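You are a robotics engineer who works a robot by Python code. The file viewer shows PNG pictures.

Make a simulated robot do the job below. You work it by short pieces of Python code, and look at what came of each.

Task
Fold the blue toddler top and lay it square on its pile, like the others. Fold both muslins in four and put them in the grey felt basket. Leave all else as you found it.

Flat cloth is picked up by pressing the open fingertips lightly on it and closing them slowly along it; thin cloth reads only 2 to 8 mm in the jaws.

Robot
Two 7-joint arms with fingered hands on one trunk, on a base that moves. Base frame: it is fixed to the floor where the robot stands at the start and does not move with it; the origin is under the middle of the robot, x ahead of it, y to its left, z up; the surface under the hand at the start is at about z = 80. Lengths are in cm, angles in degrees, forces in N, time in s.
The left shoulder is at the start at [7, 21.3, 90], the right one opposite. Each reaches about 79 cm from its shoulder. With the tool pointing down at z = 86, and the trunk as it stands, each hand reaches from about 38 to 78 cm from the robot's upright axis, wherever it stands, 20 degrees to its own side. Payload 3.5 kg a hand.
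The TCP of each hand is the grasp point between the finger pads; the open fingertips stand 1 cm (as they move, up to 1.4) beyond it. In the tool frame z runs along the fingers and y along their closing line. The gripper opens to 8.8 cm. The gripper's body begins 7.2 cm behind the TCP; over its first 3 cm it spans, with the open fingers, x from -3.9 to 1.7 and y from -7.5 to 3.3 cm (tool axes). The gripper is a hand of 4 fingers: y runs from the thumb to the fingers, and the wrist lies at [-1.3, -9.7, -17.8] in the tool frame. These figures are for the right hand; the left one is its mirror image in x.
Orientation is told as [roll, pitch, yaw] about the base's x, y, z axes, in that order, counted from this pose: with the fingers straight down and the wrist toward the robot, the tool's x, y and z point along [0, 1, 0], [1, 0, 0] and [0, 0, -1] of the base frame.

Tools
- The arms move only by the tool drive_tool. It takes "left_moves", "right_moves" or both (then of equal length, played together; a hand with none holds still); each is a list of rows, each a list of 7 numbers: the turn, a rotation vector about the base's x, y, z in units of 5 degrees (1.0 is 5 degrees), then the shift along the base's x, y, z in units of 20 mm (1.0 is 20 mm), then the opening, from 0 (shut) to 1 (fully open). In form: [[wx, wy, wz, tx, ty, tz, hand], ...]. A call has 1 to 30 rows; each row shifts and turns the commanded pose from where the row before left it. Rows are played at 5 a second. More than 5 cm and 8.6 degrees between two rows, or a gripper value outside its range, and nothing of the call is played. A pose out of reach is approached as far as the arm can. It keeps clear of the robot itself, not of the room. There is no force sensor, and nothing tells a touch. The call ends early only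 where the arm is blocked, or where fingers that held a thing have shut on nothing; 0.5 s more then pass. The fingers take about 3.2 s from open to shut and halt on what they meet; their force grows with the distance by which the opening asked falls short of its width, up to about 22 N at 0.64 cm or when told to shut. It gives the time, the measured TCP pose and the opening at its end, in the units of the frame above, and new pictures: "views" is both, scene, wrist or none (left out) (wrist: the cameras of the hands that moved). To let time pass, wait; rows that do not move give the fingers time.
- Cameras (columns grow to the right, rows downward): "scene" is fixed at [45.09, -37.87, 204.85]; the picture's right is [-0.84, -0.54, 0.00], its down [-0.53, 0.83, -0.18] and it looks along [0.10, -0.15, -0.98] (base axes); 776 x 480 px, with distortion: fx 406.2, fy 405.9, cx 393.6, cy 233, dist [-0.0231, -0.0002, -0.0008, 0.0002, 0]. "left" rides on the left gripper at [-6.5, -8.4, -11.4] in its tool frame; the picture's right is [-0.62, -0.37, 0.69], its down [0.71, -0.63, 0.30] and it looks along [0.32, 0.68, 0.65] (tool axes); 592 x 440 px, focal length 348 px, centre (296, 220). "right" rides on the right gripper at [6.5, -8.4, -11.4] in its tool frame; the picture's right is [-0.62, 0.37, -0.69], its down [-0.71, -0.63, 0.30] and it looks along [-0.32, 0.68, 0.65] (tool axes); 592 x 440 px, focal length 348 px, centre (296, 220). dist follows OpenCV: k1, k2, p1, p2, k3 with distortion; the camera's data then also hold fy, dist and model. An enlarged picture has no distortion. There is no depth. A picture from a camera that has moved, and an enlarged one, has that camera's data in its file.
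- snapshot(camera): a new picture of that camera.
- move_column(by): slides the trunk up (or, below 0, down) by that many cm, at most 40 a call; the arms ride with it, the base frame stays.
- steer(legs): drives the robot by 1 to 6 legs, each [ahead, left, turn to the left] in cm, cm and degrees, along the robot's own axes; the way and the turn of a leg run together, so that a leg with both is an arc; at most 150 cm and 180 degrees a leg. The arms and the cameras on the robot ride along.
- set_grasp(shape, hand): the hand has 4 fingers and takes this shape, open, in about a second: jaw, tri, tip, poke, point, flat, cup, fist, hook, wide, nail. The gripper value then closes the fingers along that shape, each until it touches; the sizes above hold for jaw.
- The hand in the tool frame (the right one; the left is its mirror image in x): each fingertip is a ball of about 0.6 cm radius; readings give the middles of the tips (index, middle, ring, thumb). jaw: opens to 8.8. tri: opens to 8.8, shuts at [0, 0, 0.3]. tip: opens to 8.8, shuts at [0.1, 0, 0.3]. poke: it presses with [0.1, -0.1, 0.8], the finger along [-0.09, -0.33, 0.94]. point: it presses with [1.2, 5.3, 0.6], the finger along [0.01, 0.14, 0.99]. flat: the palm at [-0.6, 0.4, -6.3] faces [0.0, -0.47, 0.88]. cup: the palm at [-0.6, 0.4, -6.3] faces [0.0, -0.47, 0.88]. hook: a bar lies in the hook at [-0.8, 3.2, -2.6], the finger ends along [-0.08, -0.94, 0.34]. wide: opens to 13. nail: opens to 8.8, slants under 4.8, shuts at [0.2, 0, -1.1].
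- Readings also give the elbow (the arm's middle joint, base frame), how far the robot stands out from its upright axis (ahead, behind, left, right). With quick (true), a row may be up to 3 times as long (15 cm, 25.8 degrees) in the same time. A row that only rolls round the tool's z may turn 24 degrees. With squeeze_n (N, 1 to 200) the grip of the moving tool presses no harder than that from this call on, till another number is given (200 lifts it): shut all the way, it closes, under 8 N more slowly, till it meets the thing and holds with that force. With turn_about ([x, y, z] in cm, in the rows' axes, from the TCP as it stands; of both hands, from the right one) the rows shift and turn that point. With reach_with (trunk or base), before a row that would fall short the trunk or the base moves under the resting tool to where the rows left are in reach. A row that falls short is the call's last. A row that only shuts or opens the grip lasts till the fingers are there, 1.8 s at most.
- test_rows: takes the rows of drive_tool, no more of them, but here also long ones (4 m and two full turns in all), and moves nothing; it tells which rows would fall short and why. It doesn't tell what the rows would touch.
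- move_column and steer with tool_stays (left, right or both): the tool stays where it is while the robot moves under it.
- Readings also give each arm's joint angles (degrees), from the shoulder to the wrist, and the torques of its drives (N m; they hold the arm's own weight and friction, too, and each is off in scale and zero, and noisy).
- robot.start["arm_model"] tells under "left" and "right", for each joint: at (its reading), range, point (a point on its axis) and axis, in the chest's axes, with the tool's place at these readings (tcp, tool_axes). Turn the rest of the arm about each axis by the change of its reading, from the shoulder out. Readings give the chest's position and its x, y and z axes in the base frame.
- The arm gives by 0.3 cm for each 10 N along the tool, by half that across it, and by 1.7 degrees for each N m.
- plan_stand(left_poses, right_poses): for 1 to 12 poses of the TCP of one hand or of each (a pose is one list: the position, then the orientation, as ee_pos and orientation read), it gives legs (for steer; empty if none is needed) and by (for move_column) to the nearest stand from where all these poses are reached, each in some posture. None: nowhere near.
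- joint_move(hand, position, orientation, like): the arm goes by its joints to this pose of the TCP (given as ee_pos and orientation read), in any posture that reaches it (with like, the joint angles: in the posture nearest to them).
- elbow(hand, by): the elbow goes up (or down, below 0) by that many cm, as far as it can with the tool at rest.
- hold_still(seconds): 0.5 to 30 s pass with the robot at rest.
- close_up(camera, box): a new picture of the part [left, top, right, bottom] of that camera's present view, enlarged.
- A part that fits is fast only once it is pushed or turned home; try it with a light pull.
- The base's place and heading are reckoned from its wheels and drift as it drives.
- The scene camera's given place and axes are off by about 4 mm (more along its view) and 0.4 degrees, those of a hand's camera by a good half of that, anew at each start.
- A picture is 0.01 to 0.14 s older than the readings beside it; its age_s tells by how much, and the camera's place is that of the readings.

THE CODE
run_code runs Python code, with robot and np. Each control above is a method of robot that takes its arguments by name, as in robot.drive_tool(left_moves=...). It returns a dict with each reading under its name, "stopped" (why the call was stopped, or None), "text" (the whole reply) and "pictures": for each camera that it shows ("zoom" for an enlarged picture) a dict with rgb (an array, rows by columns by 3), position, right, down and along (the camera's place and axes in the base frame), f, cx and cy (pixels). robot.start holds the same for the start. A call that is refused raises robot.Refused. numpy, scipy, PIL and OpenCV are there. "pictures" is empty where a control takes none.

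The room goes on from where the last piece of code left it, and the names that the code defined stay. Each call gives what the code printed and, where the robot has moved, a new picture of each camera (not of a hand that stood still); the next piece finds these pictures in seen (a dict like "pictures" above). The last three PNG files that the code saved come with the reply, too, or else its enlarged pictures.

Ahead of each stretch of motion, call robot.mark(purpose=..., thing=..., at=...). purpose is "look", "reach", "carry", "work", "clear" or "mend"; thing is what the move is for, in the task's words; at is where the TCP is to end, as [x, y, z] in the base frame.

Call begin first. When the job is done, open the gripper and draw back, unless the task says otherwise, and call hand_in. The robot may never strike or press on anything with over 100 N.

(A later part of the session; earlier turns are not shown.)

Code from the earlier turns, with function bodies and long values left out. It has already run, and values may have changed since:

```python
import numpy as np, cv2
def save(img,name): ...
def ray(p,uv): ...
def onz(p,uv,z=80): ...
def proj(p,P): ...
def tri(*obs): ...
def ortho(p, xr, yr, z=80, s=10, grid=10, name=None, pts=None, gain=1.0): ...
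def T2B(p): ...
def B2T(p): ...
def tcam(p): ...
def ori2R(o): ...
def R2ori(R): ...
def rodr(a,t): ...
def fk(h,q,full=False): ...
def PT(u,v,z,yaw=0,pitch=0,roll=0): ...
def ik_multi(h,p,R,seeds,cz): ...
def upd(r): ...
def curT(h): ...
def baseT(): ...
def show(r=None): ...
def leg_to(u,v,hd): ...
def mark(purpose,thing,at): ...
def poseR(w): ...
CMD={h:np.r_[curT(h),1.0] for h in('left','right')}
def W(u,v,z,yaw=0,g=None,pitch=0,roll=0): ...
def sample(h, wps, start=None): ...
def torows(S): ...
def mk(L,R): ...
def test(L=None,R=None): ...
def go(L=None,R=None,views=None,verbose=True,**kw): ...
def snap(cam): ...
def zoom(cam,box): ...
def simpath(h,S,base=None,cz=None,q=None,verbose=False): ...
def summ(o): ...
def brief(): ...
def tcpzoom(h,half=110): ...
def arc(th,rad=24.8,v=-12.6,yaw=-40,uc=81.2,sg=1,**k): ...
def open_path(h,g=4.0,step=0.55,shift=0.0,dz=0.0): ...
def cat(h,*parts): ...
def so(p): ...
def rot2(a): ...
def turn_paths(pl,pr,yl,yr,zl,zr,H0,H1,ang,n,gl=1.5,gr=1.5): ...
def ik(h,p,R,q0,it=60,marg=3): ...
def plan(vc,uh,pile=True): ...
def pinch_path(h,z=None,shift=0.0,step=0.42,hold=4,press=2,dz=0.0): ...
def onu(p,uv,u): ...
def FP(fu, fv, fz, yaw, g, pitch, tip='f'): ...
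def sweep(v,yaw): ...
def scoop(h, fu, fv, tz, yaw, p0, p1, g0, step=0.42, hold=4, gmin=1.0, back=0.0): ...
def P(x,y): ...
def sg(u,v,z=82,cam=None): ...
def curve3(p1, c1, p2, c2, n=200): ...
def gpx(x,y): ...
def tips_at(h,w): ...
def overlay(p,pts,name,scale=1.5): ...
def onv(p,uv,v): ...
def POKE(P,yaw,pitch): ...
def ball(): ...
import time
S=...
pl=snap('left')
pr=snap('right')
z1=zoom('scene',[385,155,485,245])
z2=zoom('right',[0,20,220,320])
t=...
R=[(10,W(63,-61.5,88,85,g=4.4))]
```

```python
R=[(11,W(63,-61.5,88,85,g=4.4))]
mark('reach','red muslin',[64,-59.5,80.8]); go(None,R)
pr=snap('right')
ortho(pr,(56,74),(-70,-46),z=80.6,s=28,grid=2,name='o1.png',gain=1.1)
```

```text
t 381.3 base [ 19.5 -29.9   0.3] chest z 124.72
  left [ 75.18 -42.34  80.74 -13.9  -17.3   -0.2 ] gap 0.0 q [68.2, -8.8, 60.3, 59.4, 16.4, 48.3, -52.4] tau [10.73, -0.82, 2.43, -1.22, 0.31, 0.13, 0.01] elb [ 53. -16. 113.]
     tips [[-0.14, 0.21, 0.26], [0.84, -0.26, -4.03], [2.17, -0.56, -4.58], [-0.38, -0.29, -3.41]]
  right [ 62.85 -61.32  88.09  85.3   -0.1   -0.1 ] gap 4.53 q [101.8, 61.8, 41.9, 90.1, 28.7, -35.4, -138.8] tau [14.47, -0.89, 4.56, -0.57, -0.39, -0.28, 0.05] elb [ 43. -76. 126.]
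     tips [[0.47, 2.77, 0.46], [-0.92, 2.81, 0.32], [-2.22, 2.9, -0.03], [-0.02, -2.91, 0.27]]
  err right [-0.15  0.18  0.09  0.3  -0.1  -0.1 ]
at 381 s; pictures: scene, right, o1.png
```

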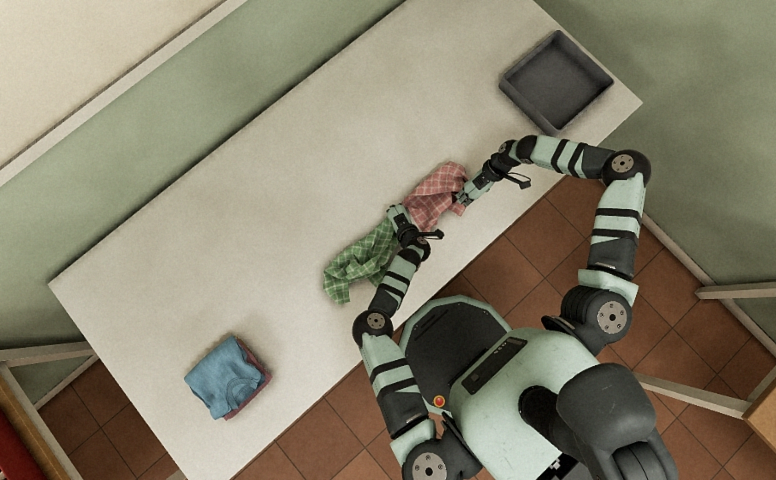

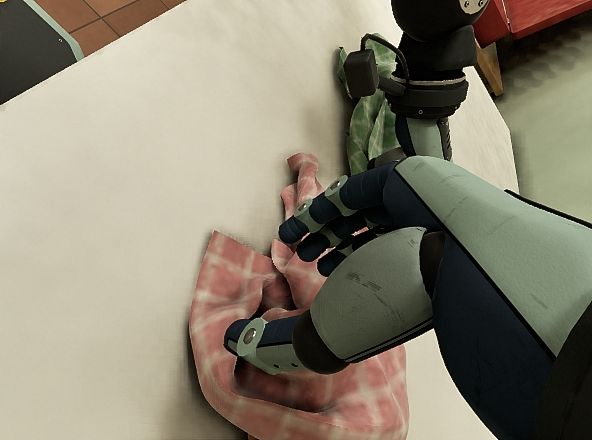

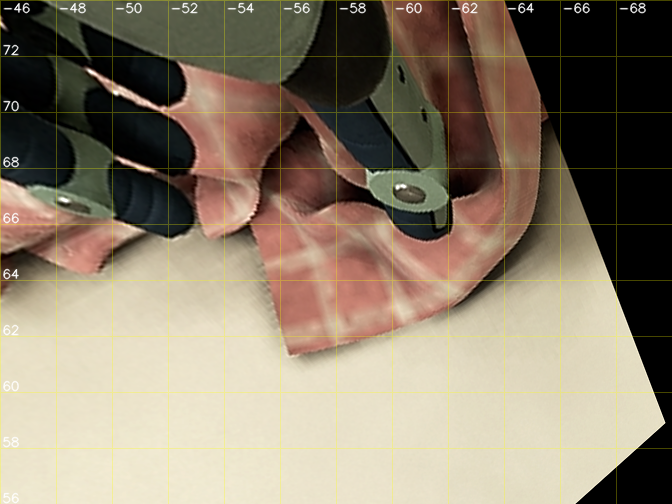

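```python
z2=zoom('right',[170,140,340,340]); save(z2['rgb'],'z2.png')
z3=zoom('right',[190,205,270,285]); save(z3['rgb'],'z3.png')
z1=zoom('scene',[395,180,475,240]); save(z1['rgb'],'z1.png')
```

```text
at 381 s; pictures: z2.png, z3.png, z1.png
```

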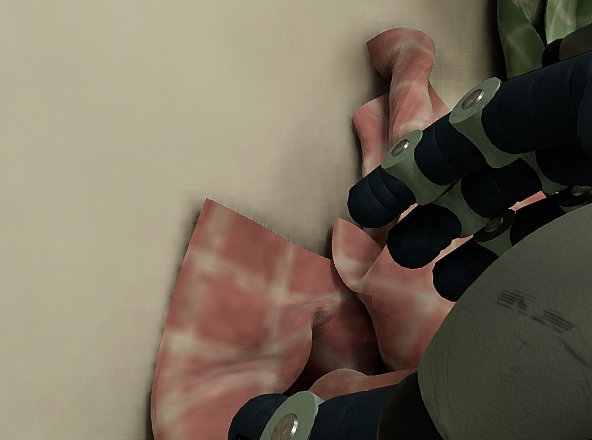

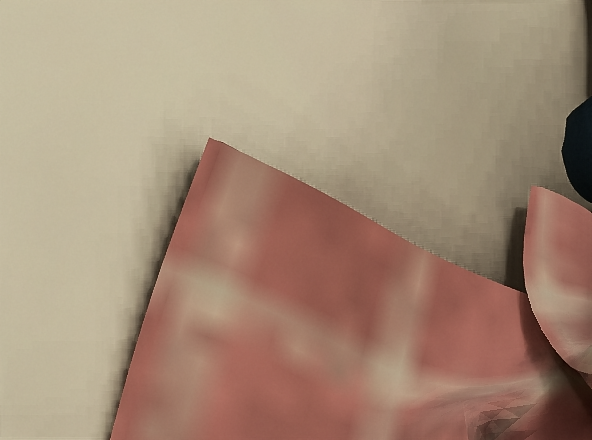

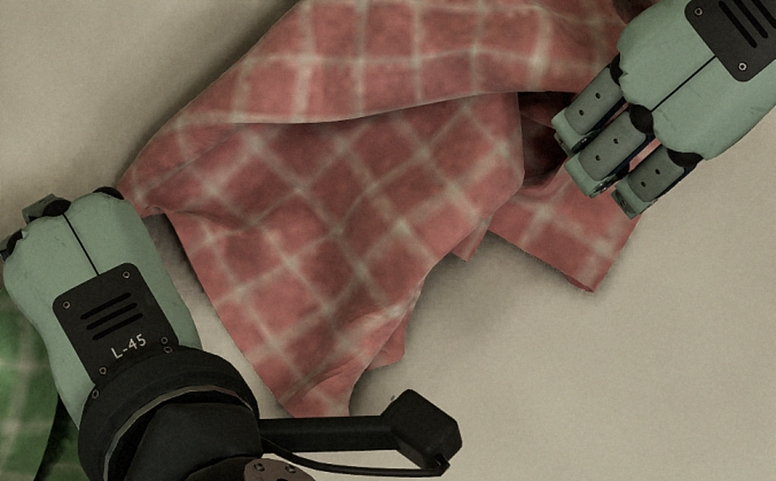

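```python
S=cat('right',[(4,W(63.6,-59.5,82.2,95,g=4.1)),(2,W(63.6,-59.5,80.8,95,g=4.1))],lambda:pinch_path('right',hold=4),[(4,W(62,-61,85,92))])
t=test(None,S[:31]); print('short' in t['text'],len(S))
if 'short' not in t['text']:
    mark('reach','red muslin',[63.6,-59.5,80.8]); go(None,S,squeeze_n=12)
pr=snap('right')
```

```text
right_moves 24 max step cm 2.1 deg 3.4
every row is in reach
right fingertips at the last pose, as now bent (base frame): [[43.4, -72.4, 84.7], [44.8, -72.7, 84.8], [46.2, -72.9, 85.1], [42.6, -78.1, 84.8]]
False 25
t 387.4 base [ 19.6 -29.9   0.3] chest z 124.92
  left [ 75.18 -42.34  80.74 -13.9  -17.3   -0.2 ] gap 0.0 q [68.0, -9.0, 60.0, 58.8, 16.1, 48.1, -52.5] tau [10.76, -0.61, 2.62, -1.13, 0.36, 0.0, 0.03] elb [ 53. -16. 113.]
     tips [[-0.14, 0.21, 0.26], [0.84, -0.26, -4.03], [2.17, -0.56, -4.58], [-0.38, -0.29, -3.41]]
  right [ 61.83 -60.77  85.05  92.2   -0.1   -0.1 ] gap 0.97 q [95.8, 57.9, 41.9, 86.3, 26.4, -37.5, -144.9] tau [13.82, -0.52, 4.13, -0.73, -0.47, -0.34, 0.07] elb [ 44. -75. 125.]
     tips [[0.46, 0.96, 0.34], [-0.97, 1.02, 0.24], [-2.29, 0.72, 0.07], [0.08, -0.26, -0.01]]
  err right [-0.17  0.23  0.05  0.2  -0.1  -0.1 ]
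at 388 s; pictures: scene, right
```

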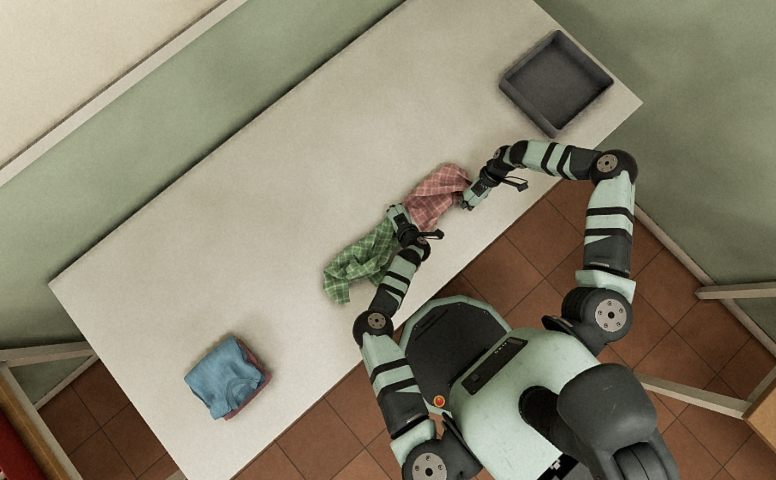

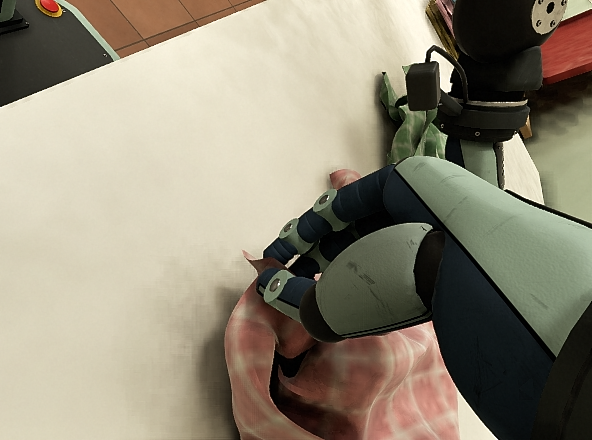

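```python
R=[(8,W(63,-66,95,60))]
t=test(None,R); print('short' in t['text'])
mark('work','red muslin',R[-1][1][:3]); go(None,R)
pr=snap('right')
z1=zoom('scene',[385,150,495,245]); save(z1['rgb'],'z1.png')
```

```text
right_moves 8 max step cm 2.1 deg 5.9
every row is in reach
right fingertips at the last pose, as now bent (base frame): [[43.2, -79.3, 94.8], [44.3, -80.3, 94.9], [45.0, -81.5, 95.0], [42.6, -80.5, 95.1]]
False
t 389.9 base [ 19.6 -29.9   0.3] chest z 124.92
  left [ 75.17 -42.35  80.74 -13.9  -17.3   -0.2 ] gap 0.0 q [68.0, -9.0, 60.0, 58.8, 16.1, 48.0, -52.5] tau [10.92, -0.9, 2.54, -1.01, 0.34, 0.1, 0.04] elb [ 53. -16. 113.]
     tips [[-0.14, 0.21, 0.26], [0.84, -0.26, -4.03], [2.17, -0.56, -4.58], [-0.38, -0.29, -3.41]]
  right [ 62.83 -65.82  95.07  60.2   -0.2    0.1 ] gap 0.95 q [116.4, 79.1, 45.3, 100.1, 40.6, -24.5, -123.7] tau [11.11, -3.77, 5.44, -0.44, -0.58, -0.3, 0.06] elb [ 35. -80. 126.]
     tips [[0.46, 0.96, 0.34], [-0.97, 1.02, 0.24], [-2.29, 0.72, 0.07], [0.08, -0.26, -0.01]]
  err right [-0.17  0.18  0.07  0.2  -0.2   0.1 ]
at 390 s; pictures: scene, right, z1.png
```

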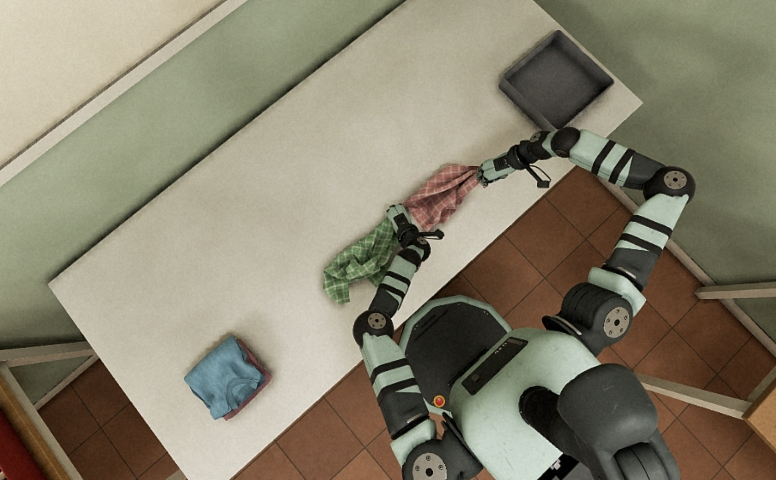

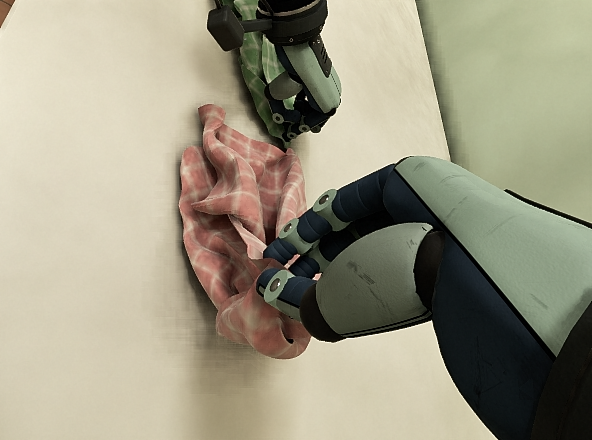

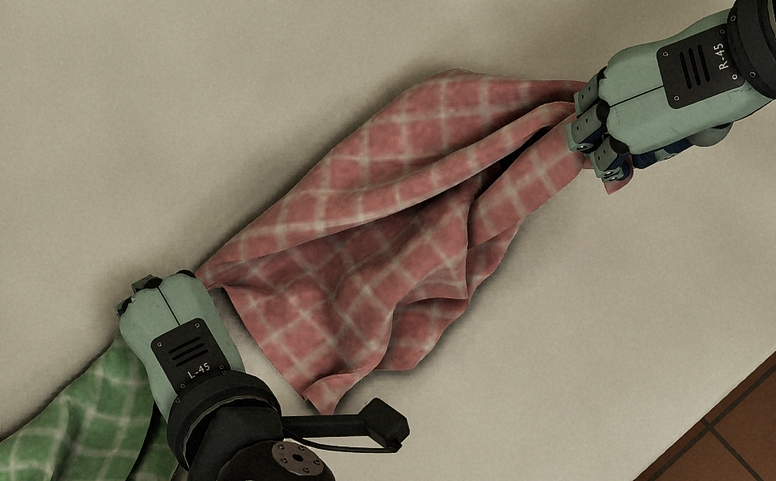

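```python
R=[(6,W(62,-76,96,55))]
t=test(None,R); print('short' in t['text'])
mark('work','red muslin',R[-1][1][:3]); go(None,R)
pr=snap('right')
z1=zoom('scene',[385,130,525,245]); save(z1['rgb'],'z1.png')
```

```text
right_moves 6 max step cm 2.4 deg 1.2
every row is in reach
right fingertips at the last pose, as now bent (base frame): [[39.7, -88.6, 95.8], [40.6, -89.8, 95.9], [41.2, -91.0, 96.0], [38.9, -89.8, 96.1]]
False
t 391.9 base [ 19.6 -29.9   0.3] chest z 124.92
  left [ 75.18 -42.36  80.74 -13.9  -17.3   -0.2 ] gap 0.0 q [68.0, -9.0, 59.9, 58.8, 16.0, 48.0, -52.5] tau [10.4, -0.55, 2.46, -1.13, 0.45, 0.14, 0.03] elb [ 53. -16. 113.]
     tips [[-0.14, 0.21, 0.26], [0.84, -0.26, -4.03], [2.17, -0.56, -4.58], [-0.38, -0.29, -3.41]]
  right [ 61.89 -75.85  96.1   55.2    0.1    0.2 ] gap 0.93 q [122.0, 83.0, 42.8, 83.7, 50.5, -34.4, -136.5] tau [10.32, -5.39, 5.29, -0.61, -0.37, -0.03, 0.06] elb [ 33. -80. 126.]
     tips [[0.6, 0.89, 0.23], [-0.97, 1.02, 0.24], [-2.29, 0.67, -0.02], [-0.01, -0.41, -0.02]]
  err right [-0.11  0.15  0.1   0.2   0.1   0.2 ]
at 392 s; pictures: scene, right, z1.png
```

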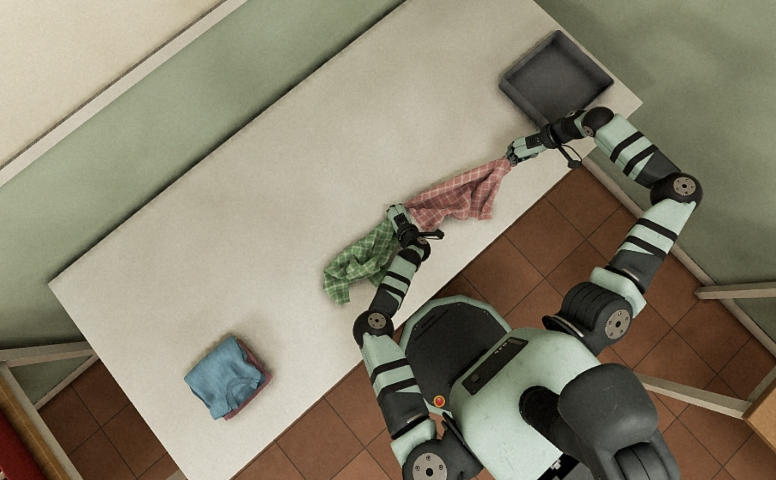

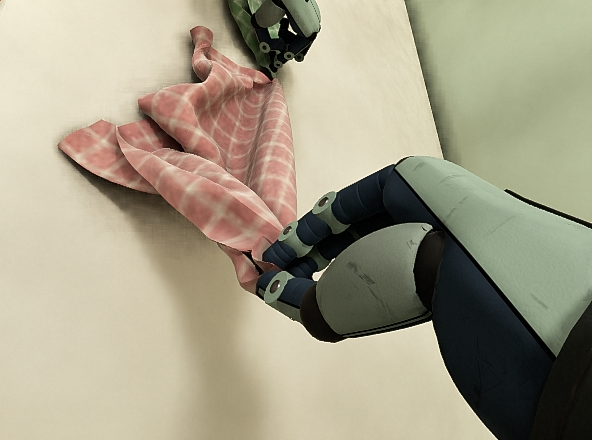

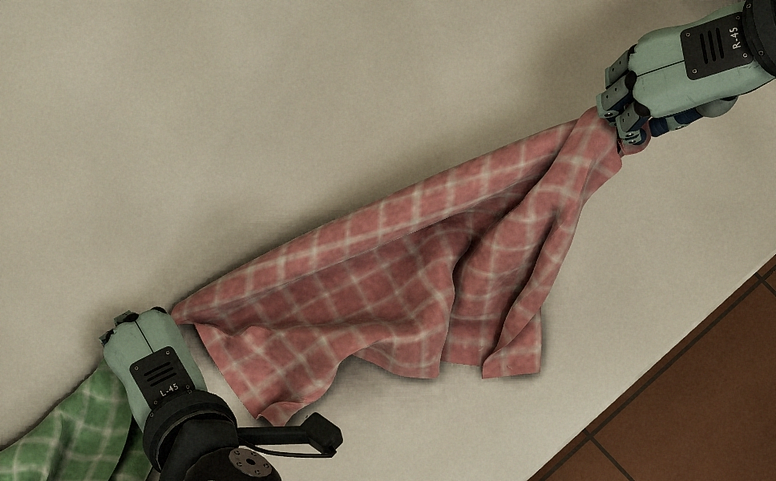

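```python
z2=zoom('right',[40,15,320,300]); save(z2['rgb'],'z2.png')
z1=zoom('scene',[395,150,520,245])
ortho(so(z1),(52,82),(-84,-40),z=81,s=20,grid=5,name='o1.png',gain=1.3)
pl=snap('left'); save(pl['rgb'],'l.png')
```

```text
at 392 s; pictures: z2.png, o1.png, l.png
```

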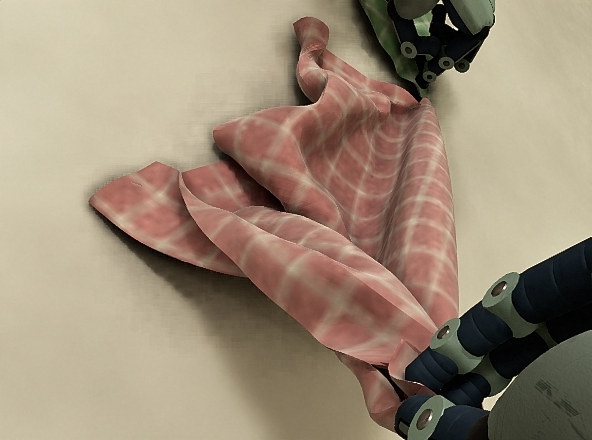

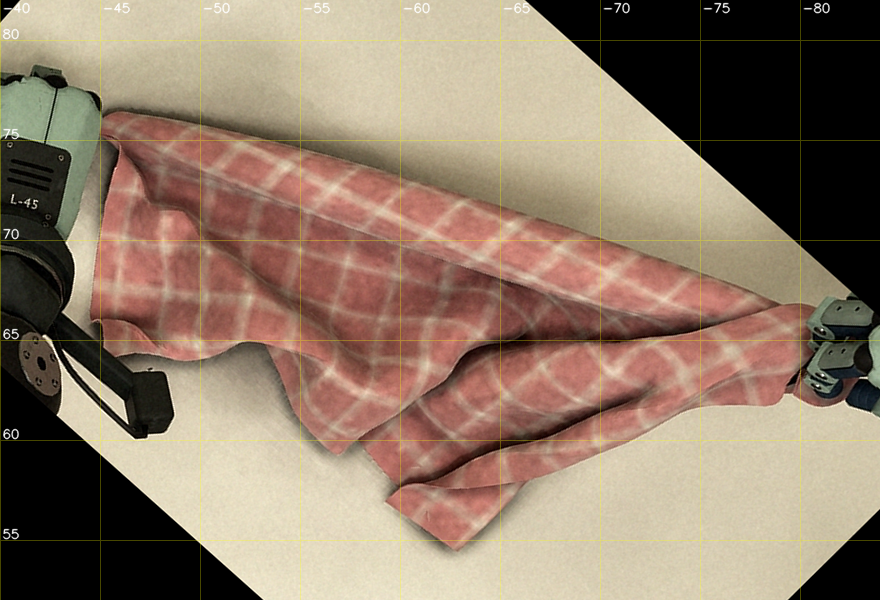

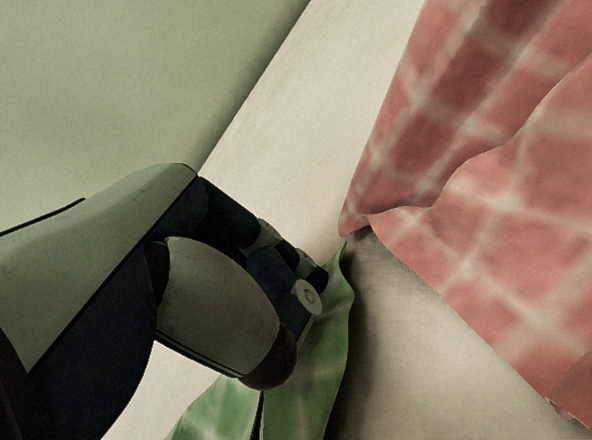

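```python
L=[(3,W(74.5,-41.5,85,-14,pitch=-15)),(6,W(66,-37,96,-10,pitch=0,roll=-25))]
R=[(9,W(67,-70,107,45))]
t=test(L,R); print('short' in t['text'])
mark('clear','green muslin',L[-1][1][:3]); go(L,R,verbose=False)
r=upd(robot.set_grasp(shape='jaw',hand='left')); CMD['left'][6]=1.0
mark('reach','red muslin',[66,-37,96])
lg=leg_to(22,-56,0); print(lg)
r=upd(robot.steer(legs=[lg],tool_stays='both')); show(r)
for h in CMD: CMD[h][:6]=curT(h)
```

```text
left_moves 9 max step cm 3.3 deg 6.9
right_moves 9 max step cm 2.2 deg 1.7
every row is in reach
left fingertips at the last pose, as now bent (base frame): [[53.5, -53.7, 95.8], [54.1, -51.1, 99.3], [54.4, -49.7, 99.3], [53.5, -52.4, 99.3]]
right fingertips at the last pose, as now bent (base frame): [[46.1, -84.4, 106.8], [47.0, -85.5, 106.8], [47.4, -86.9, 107.1], [45.3, -85.4, 107.0]]
False
[2.4, -26.2, -0.3]
t 402.3 base [ 22.1 -56.8   0. ] chest z 124.77
  left [ 65.69 -37.31  96.   -10.1   -0.1  -24.8 ] gap 8.03 q [66.9, 75.1, 96.5, 124.9, 34.9, 16.4, -55.8] tau [8.44, 3.19, 5.51, -0.16, -0.78, 0.2, 0.11] elb [ 39.  -7. 121.]
     tips [[-0.5, 4.74, 0.25], [0.95, 4.81, 0.24], [2.34, 5.06, 0.01], [0.02, -5.0, 0.02]]
  right [ 66.79 -70.07 107.11  45.2   -0.1   -0.1 ] gap 0.72 q [123.2, 53.3, 61.9, 126.0, 44.7, 1.9, -61.8] tau [13.42, -1.88, 5.11, -1.99, -0.81, 0.23, -0.05] elb [  46. -100.  134.]
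     tips [[0.61, 0.87, 0.31], [-0.9, 1.03, 0.37], [-2.24, 0.46, -0.04], [0.0, -0.41, 0.15]]
at 403 s; pictures: scene, right, left
```

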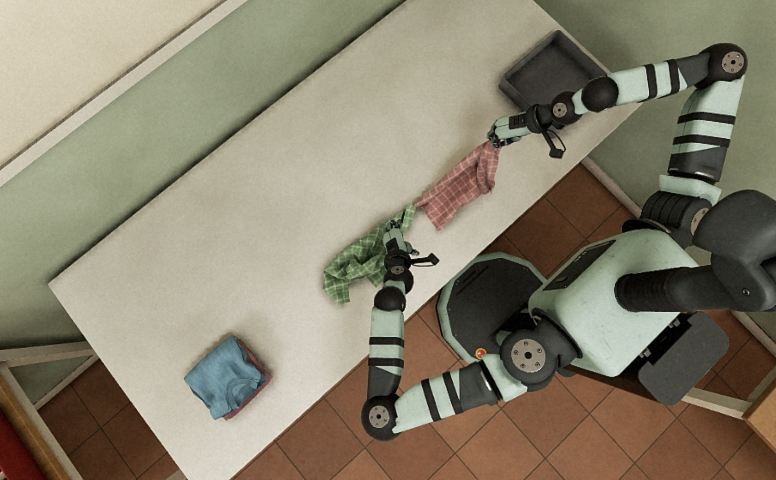

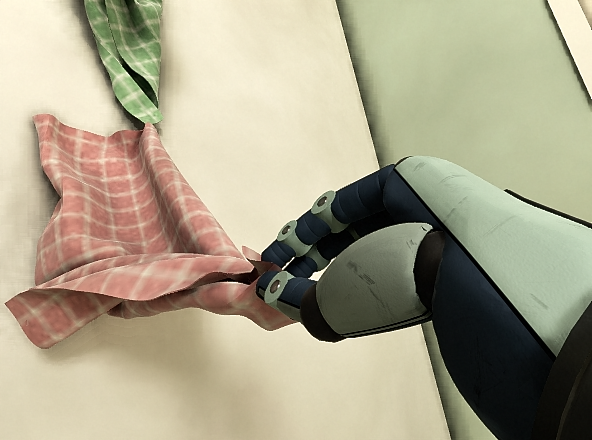

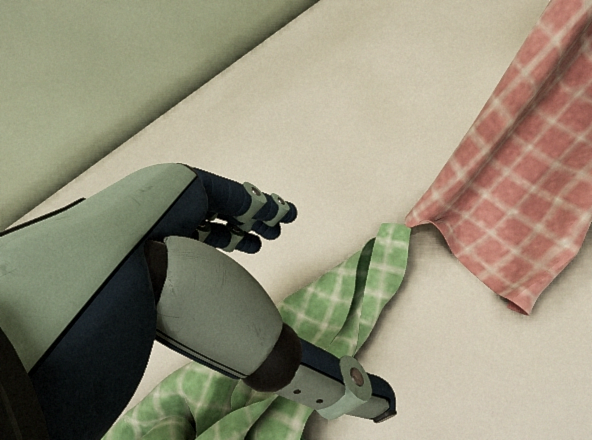

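```python
pr=snap('right'); pl=snap('left')
z2=zoom('right',[0,100,330,360]); save(z2['rgb'],'z2.png')
z1=zoom('scene',[400,130,520,245]); save(z1['rgb'],'z1.png')
z3=zoom('left',[380,150,592,330]); save(z3['rgb'],'z3.png')
```

```text
at 407 s; pictures: z2.png, z1.png, z3.png
```

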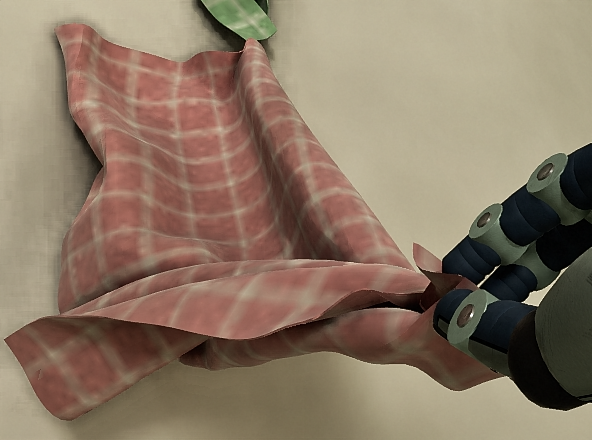

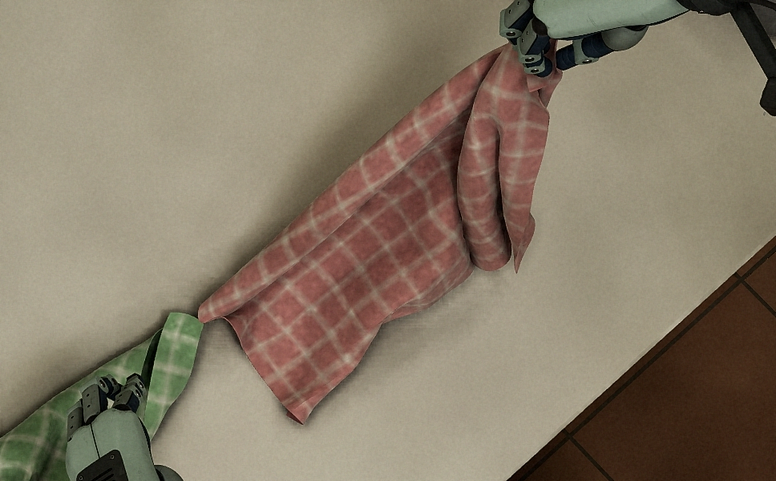

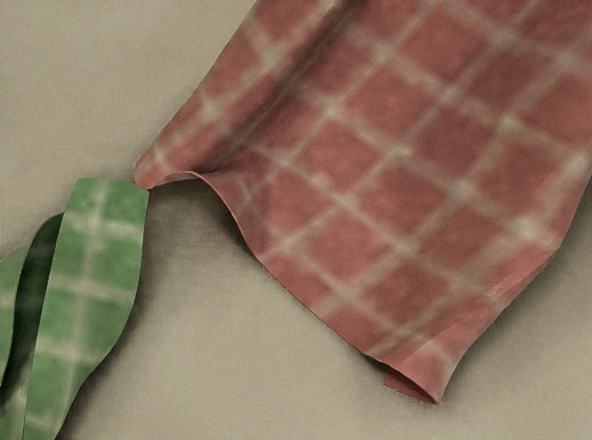

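```python
S=cat('right',[(7,W(72,-76,94,10)),(6,W(74,-79,82,-20))],lambda:open_path('right',g=3.8,step=0.55),[(3,W(73,-79.5,88,-18,g=4.2))])
t=test(None,S[:31]); print('short' in t['text'],len(S))
SL=cat('left',[(12,W(60,-22,96,-15,g=4.4))])
if 'short' not in t['text']:
    mark('carry','red muslin',[74,-79,82]); go(SL,S)
ps=snap('scene'); pl=snap('left'); pr=snap('right')
```

```text
right_moves 23 max step cm 2.9 deg 6.7
every row is in reach
right fingertips at the last pose, as now bent (base frame): [[49.9, -96.3, 87.7], [49.3, -97.7, 87.7], [48.1, -98.5, 88.0], [48.6, -96.1, 87.9]]
False 24
t 416.2 base [ 22.1 -56.7   0. ] chest z 124.8
  left [ 59.94 -22.1   96.04 -15.     0.    -0.1 ] gap 4.4 q [70.3, 98.0, 93.4, 131.3, 38.8, 17.2, -81.2] tau [4.56, 4.29, 4.88, -0.58, -0.66, 0.27, 0.11] elb [ 28.  -6. 125.]
     tips [[-0.54, 2.73, 0.29], [0.94, 2.81, 0.34], [2.26, 2.72, -0.05], [0.04, -2.87, 0.18]]
  right [ 73.03 -79.66  87.94 -18.2    0.1    0.1 ] gap 4.1 q [93.4, 40.5, 56.4, 105.7, 51.5, 42.0, -12.2] tau [17.07, 0.46, 4.4, -0.05, -0.24, 0.41, -0.05] elb [ 53. -95. 125.]
     tips [[0.44, 2.68, 0.35], [-0.95, 2.64, 0.29], [-2.28, 2.68, 0.0], [0.03, -2.82, 0.3]]
  err left [-0.06 -0.1   0.04 -0.    0.   -0.1 ]
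  err right [ 0.03 -0.16 -0.06 -0.2   0.1   0.1 ]
at 416 s; pictures: scene, right, left
```

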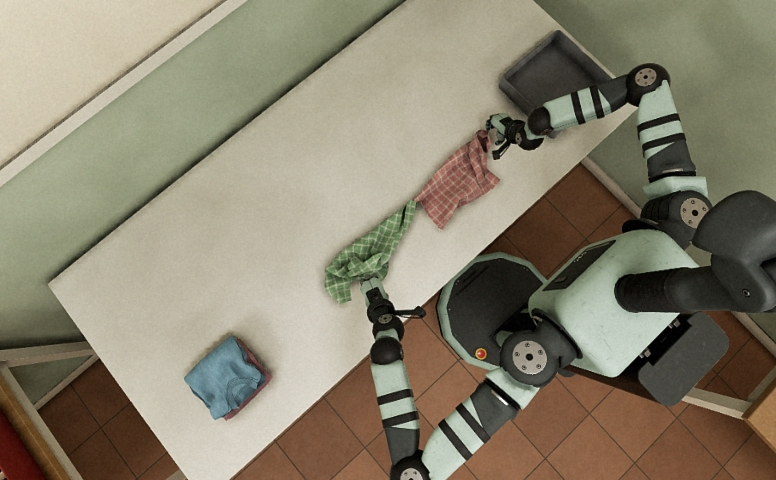

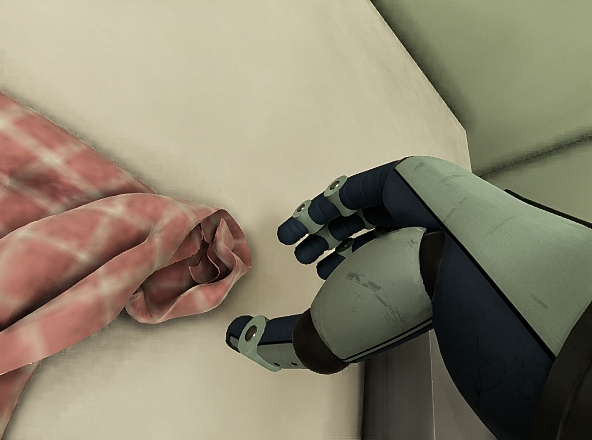

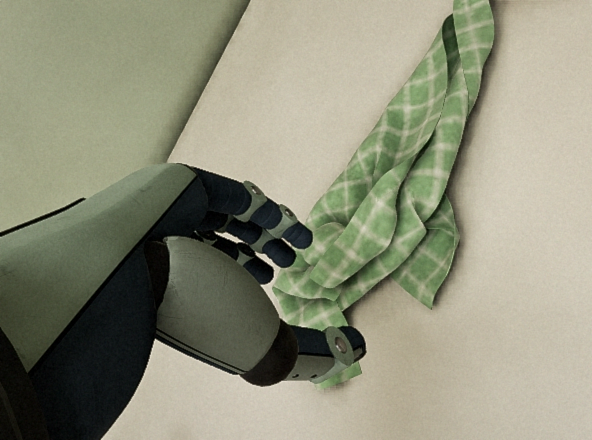

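```python
z1=zoom('scene',[310,185,440,315])
ortho(so(z1),(56,84),(-50,-4),z=80.5,s=20,grid=5,name='o1.png',gain=1.2)
ortho(pl,(56,84),(-50,-4),z=80.5,s=20,grid=5,name='o2.png',gain=1.0)
z2=zoom('left',[250,130,500,400]); save(z2['rgb'],'z2.png')
print(onz(pl,(432,309),80.3), onz(pl,(362,375),80.3))
```

```text
[ 61.94947804 -21.99847819  80.3       ] [ 63.69382877 -13.8835784   80.3       ]
at 416 s; pictures: o1.png, o2.png, z2.png
```

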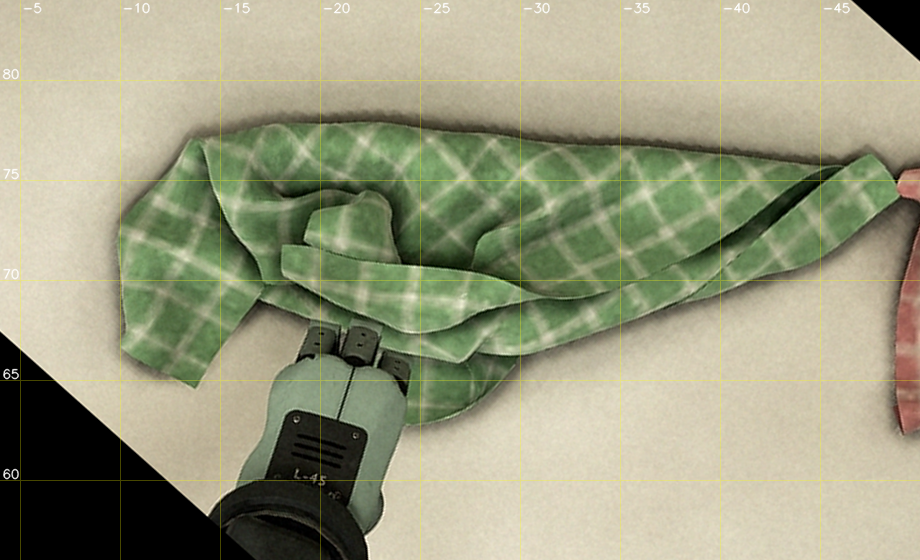

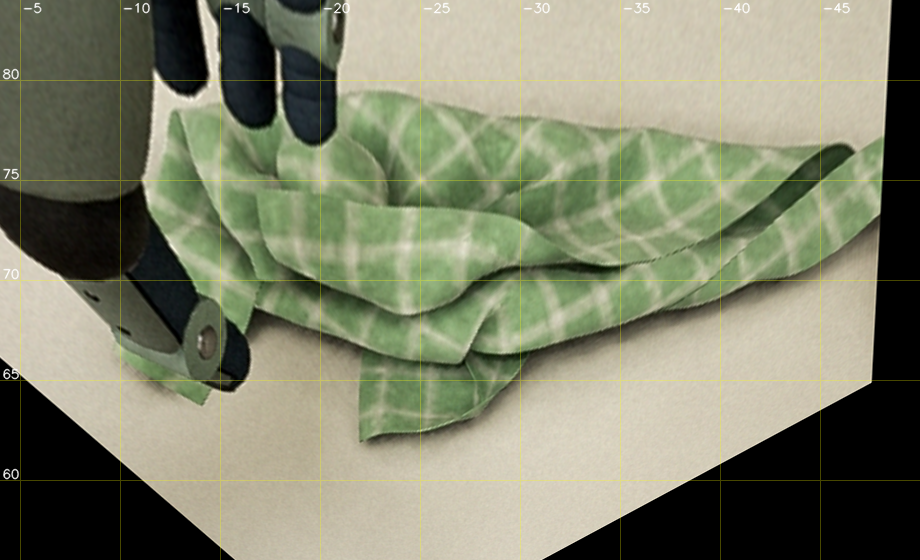

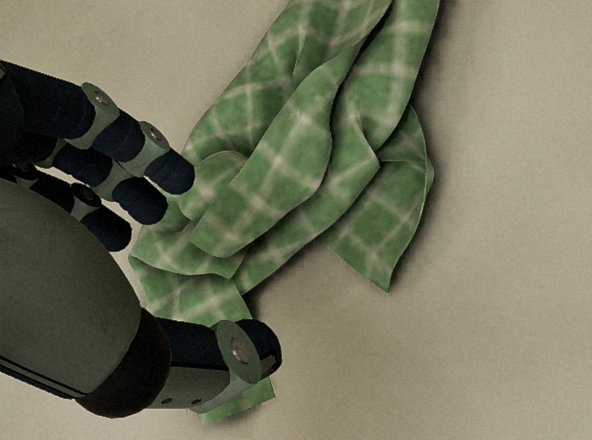

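```python
OFF=np.array([-0.1,2.5,0])
mark('reach','green muslin',[67.3,-13.5,80.8])
R=[(3,W(72,-79,93,-12,g=4.2))]
go(None,R,verbose=False)
lg=leg_to(23,-31,0); print(lg)
r=upd(robot.steer(legs=[lg])); print(r['stopped'],baseT())
for h in CMD: CMD[h][:6]=curT(h)
L=[(9,W(66.5,-13,88,-15,g=3.8))]; R=[(9,W(60,-40,94,10,g=4.2))]
t=test(L,R); print('short' in t['text'])
if 'short' not in t['text']: go(L,R)
ps=snap('scene'); pl=snap('left'); pr=snap('right')
ortho(pl,(58,78),(-28,-4),z=80.4,s=30,grid=2,name='o2.png',gain=1.0)
```

```text
[0.9, 25.7, 0.0]
None [ 22.96444193 -30.74704875  -0.1       ]
left_moves 9 max step cm 3.2 deg 0.0
right_moves 9 max step cm 3.1 deg 3.7
every row is in reach
left fingertips at the last pose, as now bent (base frame): [[62.7, -32.3, 87.7], [63.4, -31.1, 87.7], [64.1, -29.9, 88.0], [58.1, -29.1, 87.8]]
right fingertips at the last pose, as now bent (base frame): [[49.8, -54.5, 93.7], [49.6, -55.9, 93.7], [49.5, -57.3, 94.0], [44.2, -54.4, 93.7]]
False
t 422.0 base [ 23.  -30.7  -0.1] chest z 124.78
  left [ 66.45 -13.12  87.99 -15.     0.    -0.1 ] gap 3.92 q [64.5, 58.1, 88.4, 122.5, 40.2, 46.3, -65.0] tau [10.21, 3.41, 5.09, 1.15, -0.53, 0.38, 0.08] elb [ 46.  14. 117.]
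     tips [[-0.48, 2.48, 0.31], [0.95, 2.51, 0.29], [2.36, 2.57, -0.02], [-0.07, -2.55, 0.2]]
  right [ 60.04 -40.09  93.99  10.2    0.1   -0.1 ] gap 4.12 q [106.0, 17.1, 53.8, 139.0, 69.3, 47.7, 19.3] tau [14.89, 0.78, 3.68, 0.69, 0.19, 0.39, -0.04] elb [ 58. -58. 131.]
     tips [[0.44, 2.68, 0.35], [-0.95, 2.64, 0.29], [-2.28, 2.68, 0.0], [0.03, -2.82, 0.3]]
  err left [-0.05 -0.12 -0.01 -0.    0.   -0.1 ]
  err right [ 0.04 -0.09 -0.01  0.2   0.1  -0.1 ]
at 422 s; pictures: scene, right, left, o2.png
```

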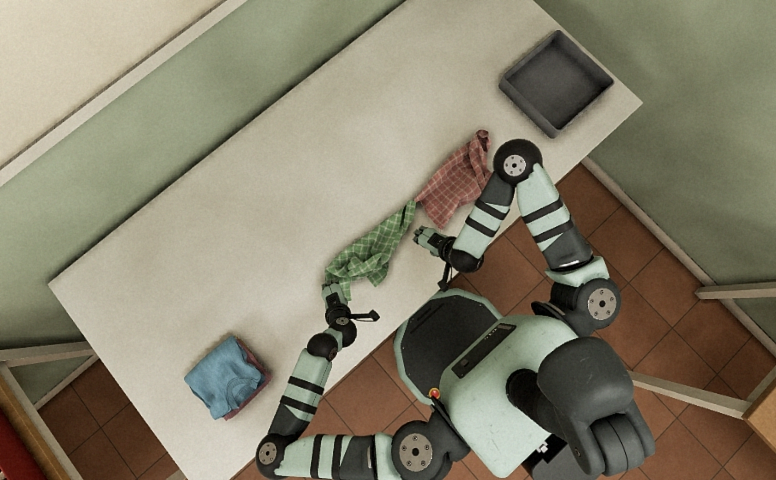

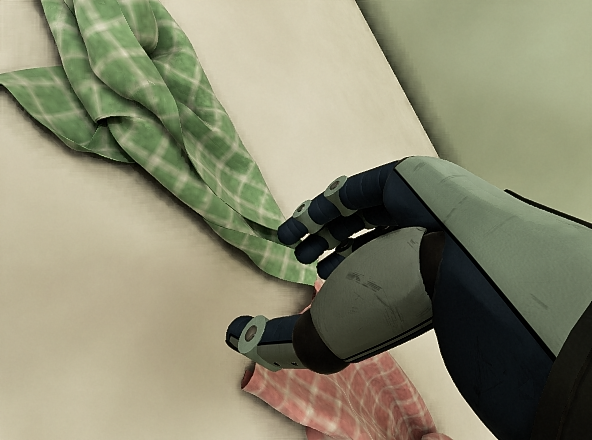

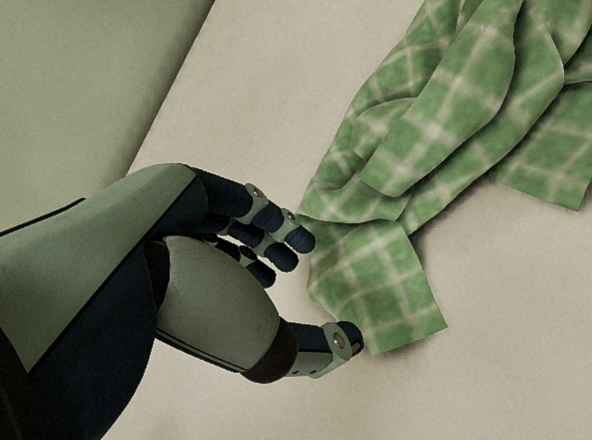

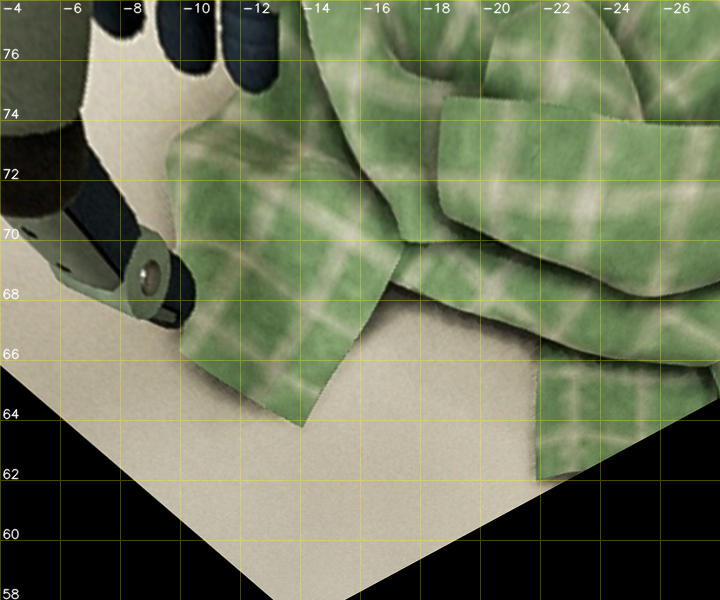

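```python
S=cat('left',[(3,W(67.2,-13.6,82.2,-6,g=3.9)),(2,W(67.2,-13.6,80.8,-6,g=3.9))],lambda:pinch_path('left',shift=0.8,hold=4),[(4,W(69,-13,85,-6))])
t=test(S[:31],None); print('short' in t['text'],len(S))
if 'short' not in t['text']:
    mark('reach','green muslin',[67.2,-13.6,80.8]); go(S,None,squeeze_n=11)
pl=snap('left')
```

```text
left_moves 22 max step cm 2.6 deg 4.3
every row is in reach
left fingertips at the last pose, as now bent (base frame): [[65.1, -32.6, 84.7], [65.6, -31.3, 84.7], [66.2, -30.0, 85.0], [60.5, -30.3, 84.8]]
False 23
t 426.7 base [ 23.  -30.7  -0.1] chest z 124.9
  left [ 69.  -13.2  85.   -6.1   0.    0.1] gap 0.5 q [62.1, 51.9, 87.3, 113.8, 37.8, 50.9, -60.5] tau [11.26, 3.28, 5.31, 1.31, -0.33, 0.48, 0.13] elb [ 48.  12. 115.]
     tips [[-0.36, 0.52, 0.14], [1.0, 0.59, 0.21], [2.27, 0.3, 0.07], [-0.13, -0.08, -0.02]]
  right [ 60.07 -40.09  93.99  10.2    0.1   -0.1 ] gap 4.12 q [105.7, 17.1, 53.7, 138.9, 69.2, 47.9, 19.2] tau [14.09, 0.55, 3.38, 0.73, 0.31, 0.47, 0.04] elb [ 58. -58. 131.]
     tips [[0.44, 2.68, 0.35], [-0.95, 2.64, 0.29], [-2.28, 2.68, 0.0], [0.03, -2.82, 0.3]]
  err left [ 0.  -0.2  0.  -0.1  0.   0.1]
at 427 s; pictures: scene, left
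```

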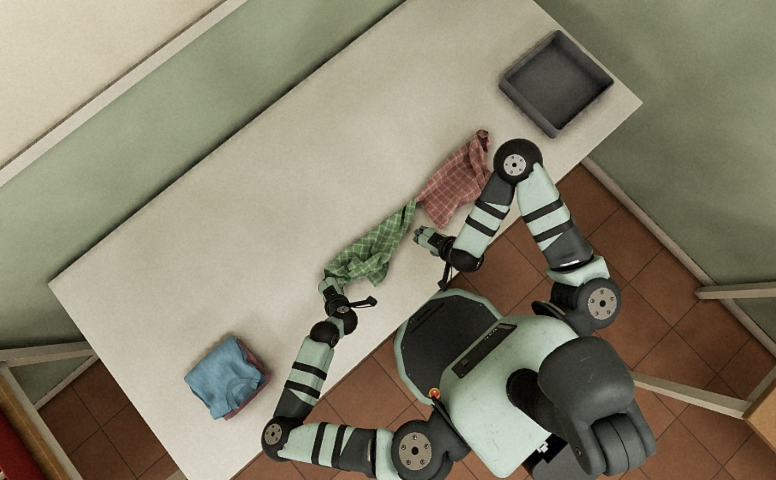

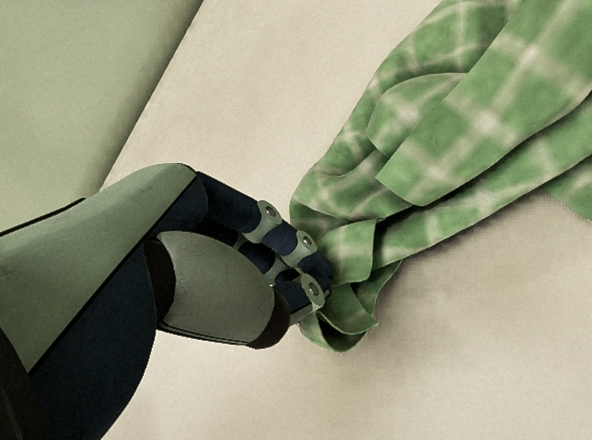

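```python
L=[(8,W(77,-14,104,-30,pitch=-10))]
t=test(L,None); print('short' in t['text'])
mark('work','green muslin',L[-1][1][:3]); go(L,None)
ps=snap('scene'); pl=snap('left'); pr=snap('right')
z1=zoom('scene',[290,185,440,315]); save(z1['rgb'],'z1.png'); save(pr['rgb'],'r.png')
```

```text
left_moves 8 max step cm 3.8 deg 4.8
every row is in reach
left fingertips at the last pose, as now bent (base frame): [[70.4, -35.0, 103.9], [71.6, -34.1, 103.9], [72.3, -32.9, 104.1], [70.3, -34.3, 104.0]]
False
t 428.8 base [ 23.  -30.7  -0.1] chest z 124.84
  left [ 77.04 -14.11 103.97 -30.    -9.9   -0.3 ] gap 0.5 q [82.2, 57.0, 101.4, 112.1, 51.3, 19.4, -74.0] tau [12.61, 2.03, 6.1, -0.48, -0.83, 0.54, 0.15] elb [ 49.  14. 123.]
     tips [[-0.63, 0.48, 0.17], [1.0, 0.59, 0.21], [2.27, 0.3, 0.07], [-0.07, -0.17, -0.13]]
  right [ 60.07 -40.09  93.98  10.2    0.1   -0.1 ] gap 4.12 q [105.8, 17.1, 53.8, 139.0, 69.3, 47.8, 19.4] tau [14.32, 0.11, 3.47, 0.73, 0.32, 0.47, 0.06] elb [ 58. -58. 131.]
     tips [[0.44, 2.68, 0.35], [-0.95, 2.64, 0.29], [-2.28, 2.68, 0.0], [0.03, -2.82, 0.3]]
  err left [ 0.04 -0.11 -0.03 -0.    0.1  -0.3 ]
at 430 s; pictures: scene, left, z1.png, r.png
```

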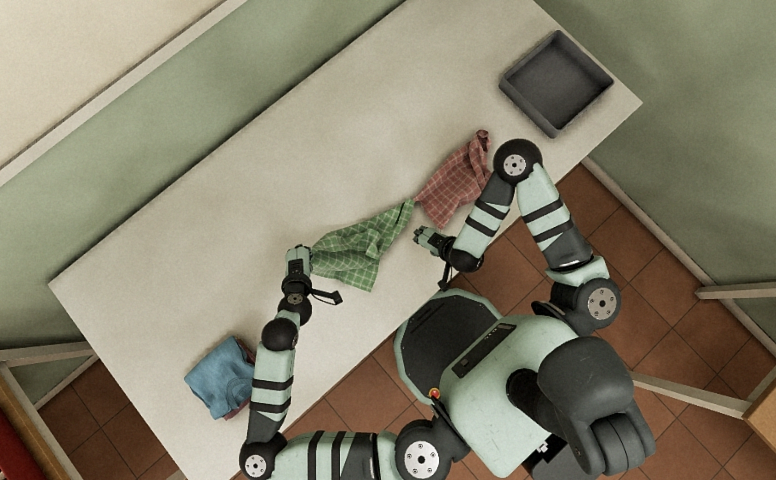

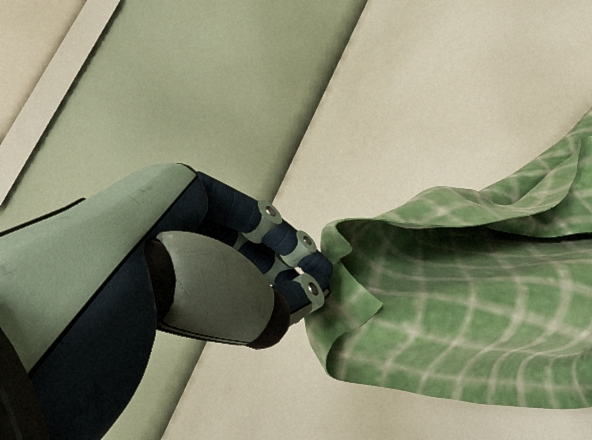

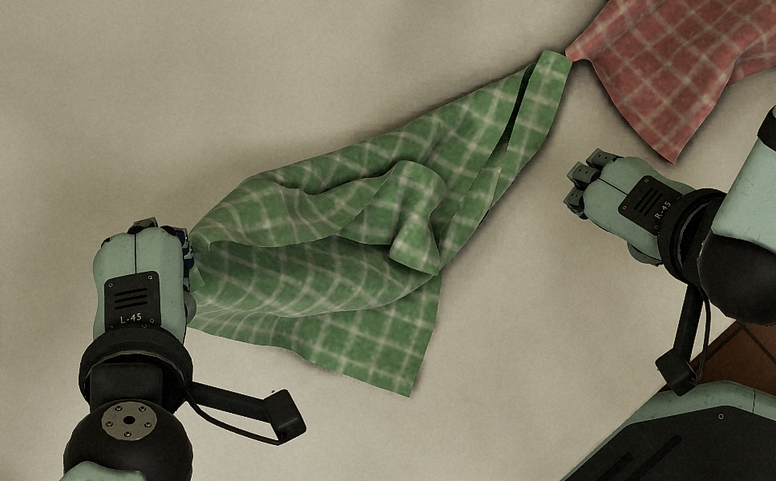

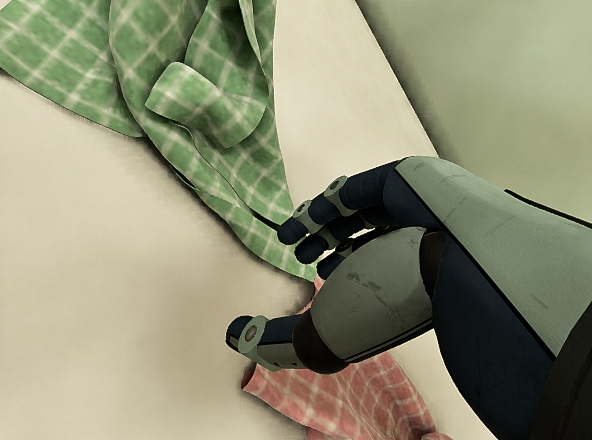

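```python
ortho(so(z1),(56,80),(-36,-8),z=80.4,s=24,grid=2,name='o1.png',gain=1.2)
ortho(pr,(56,80),(-36,-8),z=80.4,s=24,grid=2,name='o2.png',gain=1.0)
z2=tcpzoom('left',110); save(z2['rgb'],'z2.png')
print(onz(so(z1),(412,397),80.3))
```

```text
[ 61.62722264 -20.07335932  80.3       ]
at 430 s; pictures: o1.png, o2.png, z2.png
```

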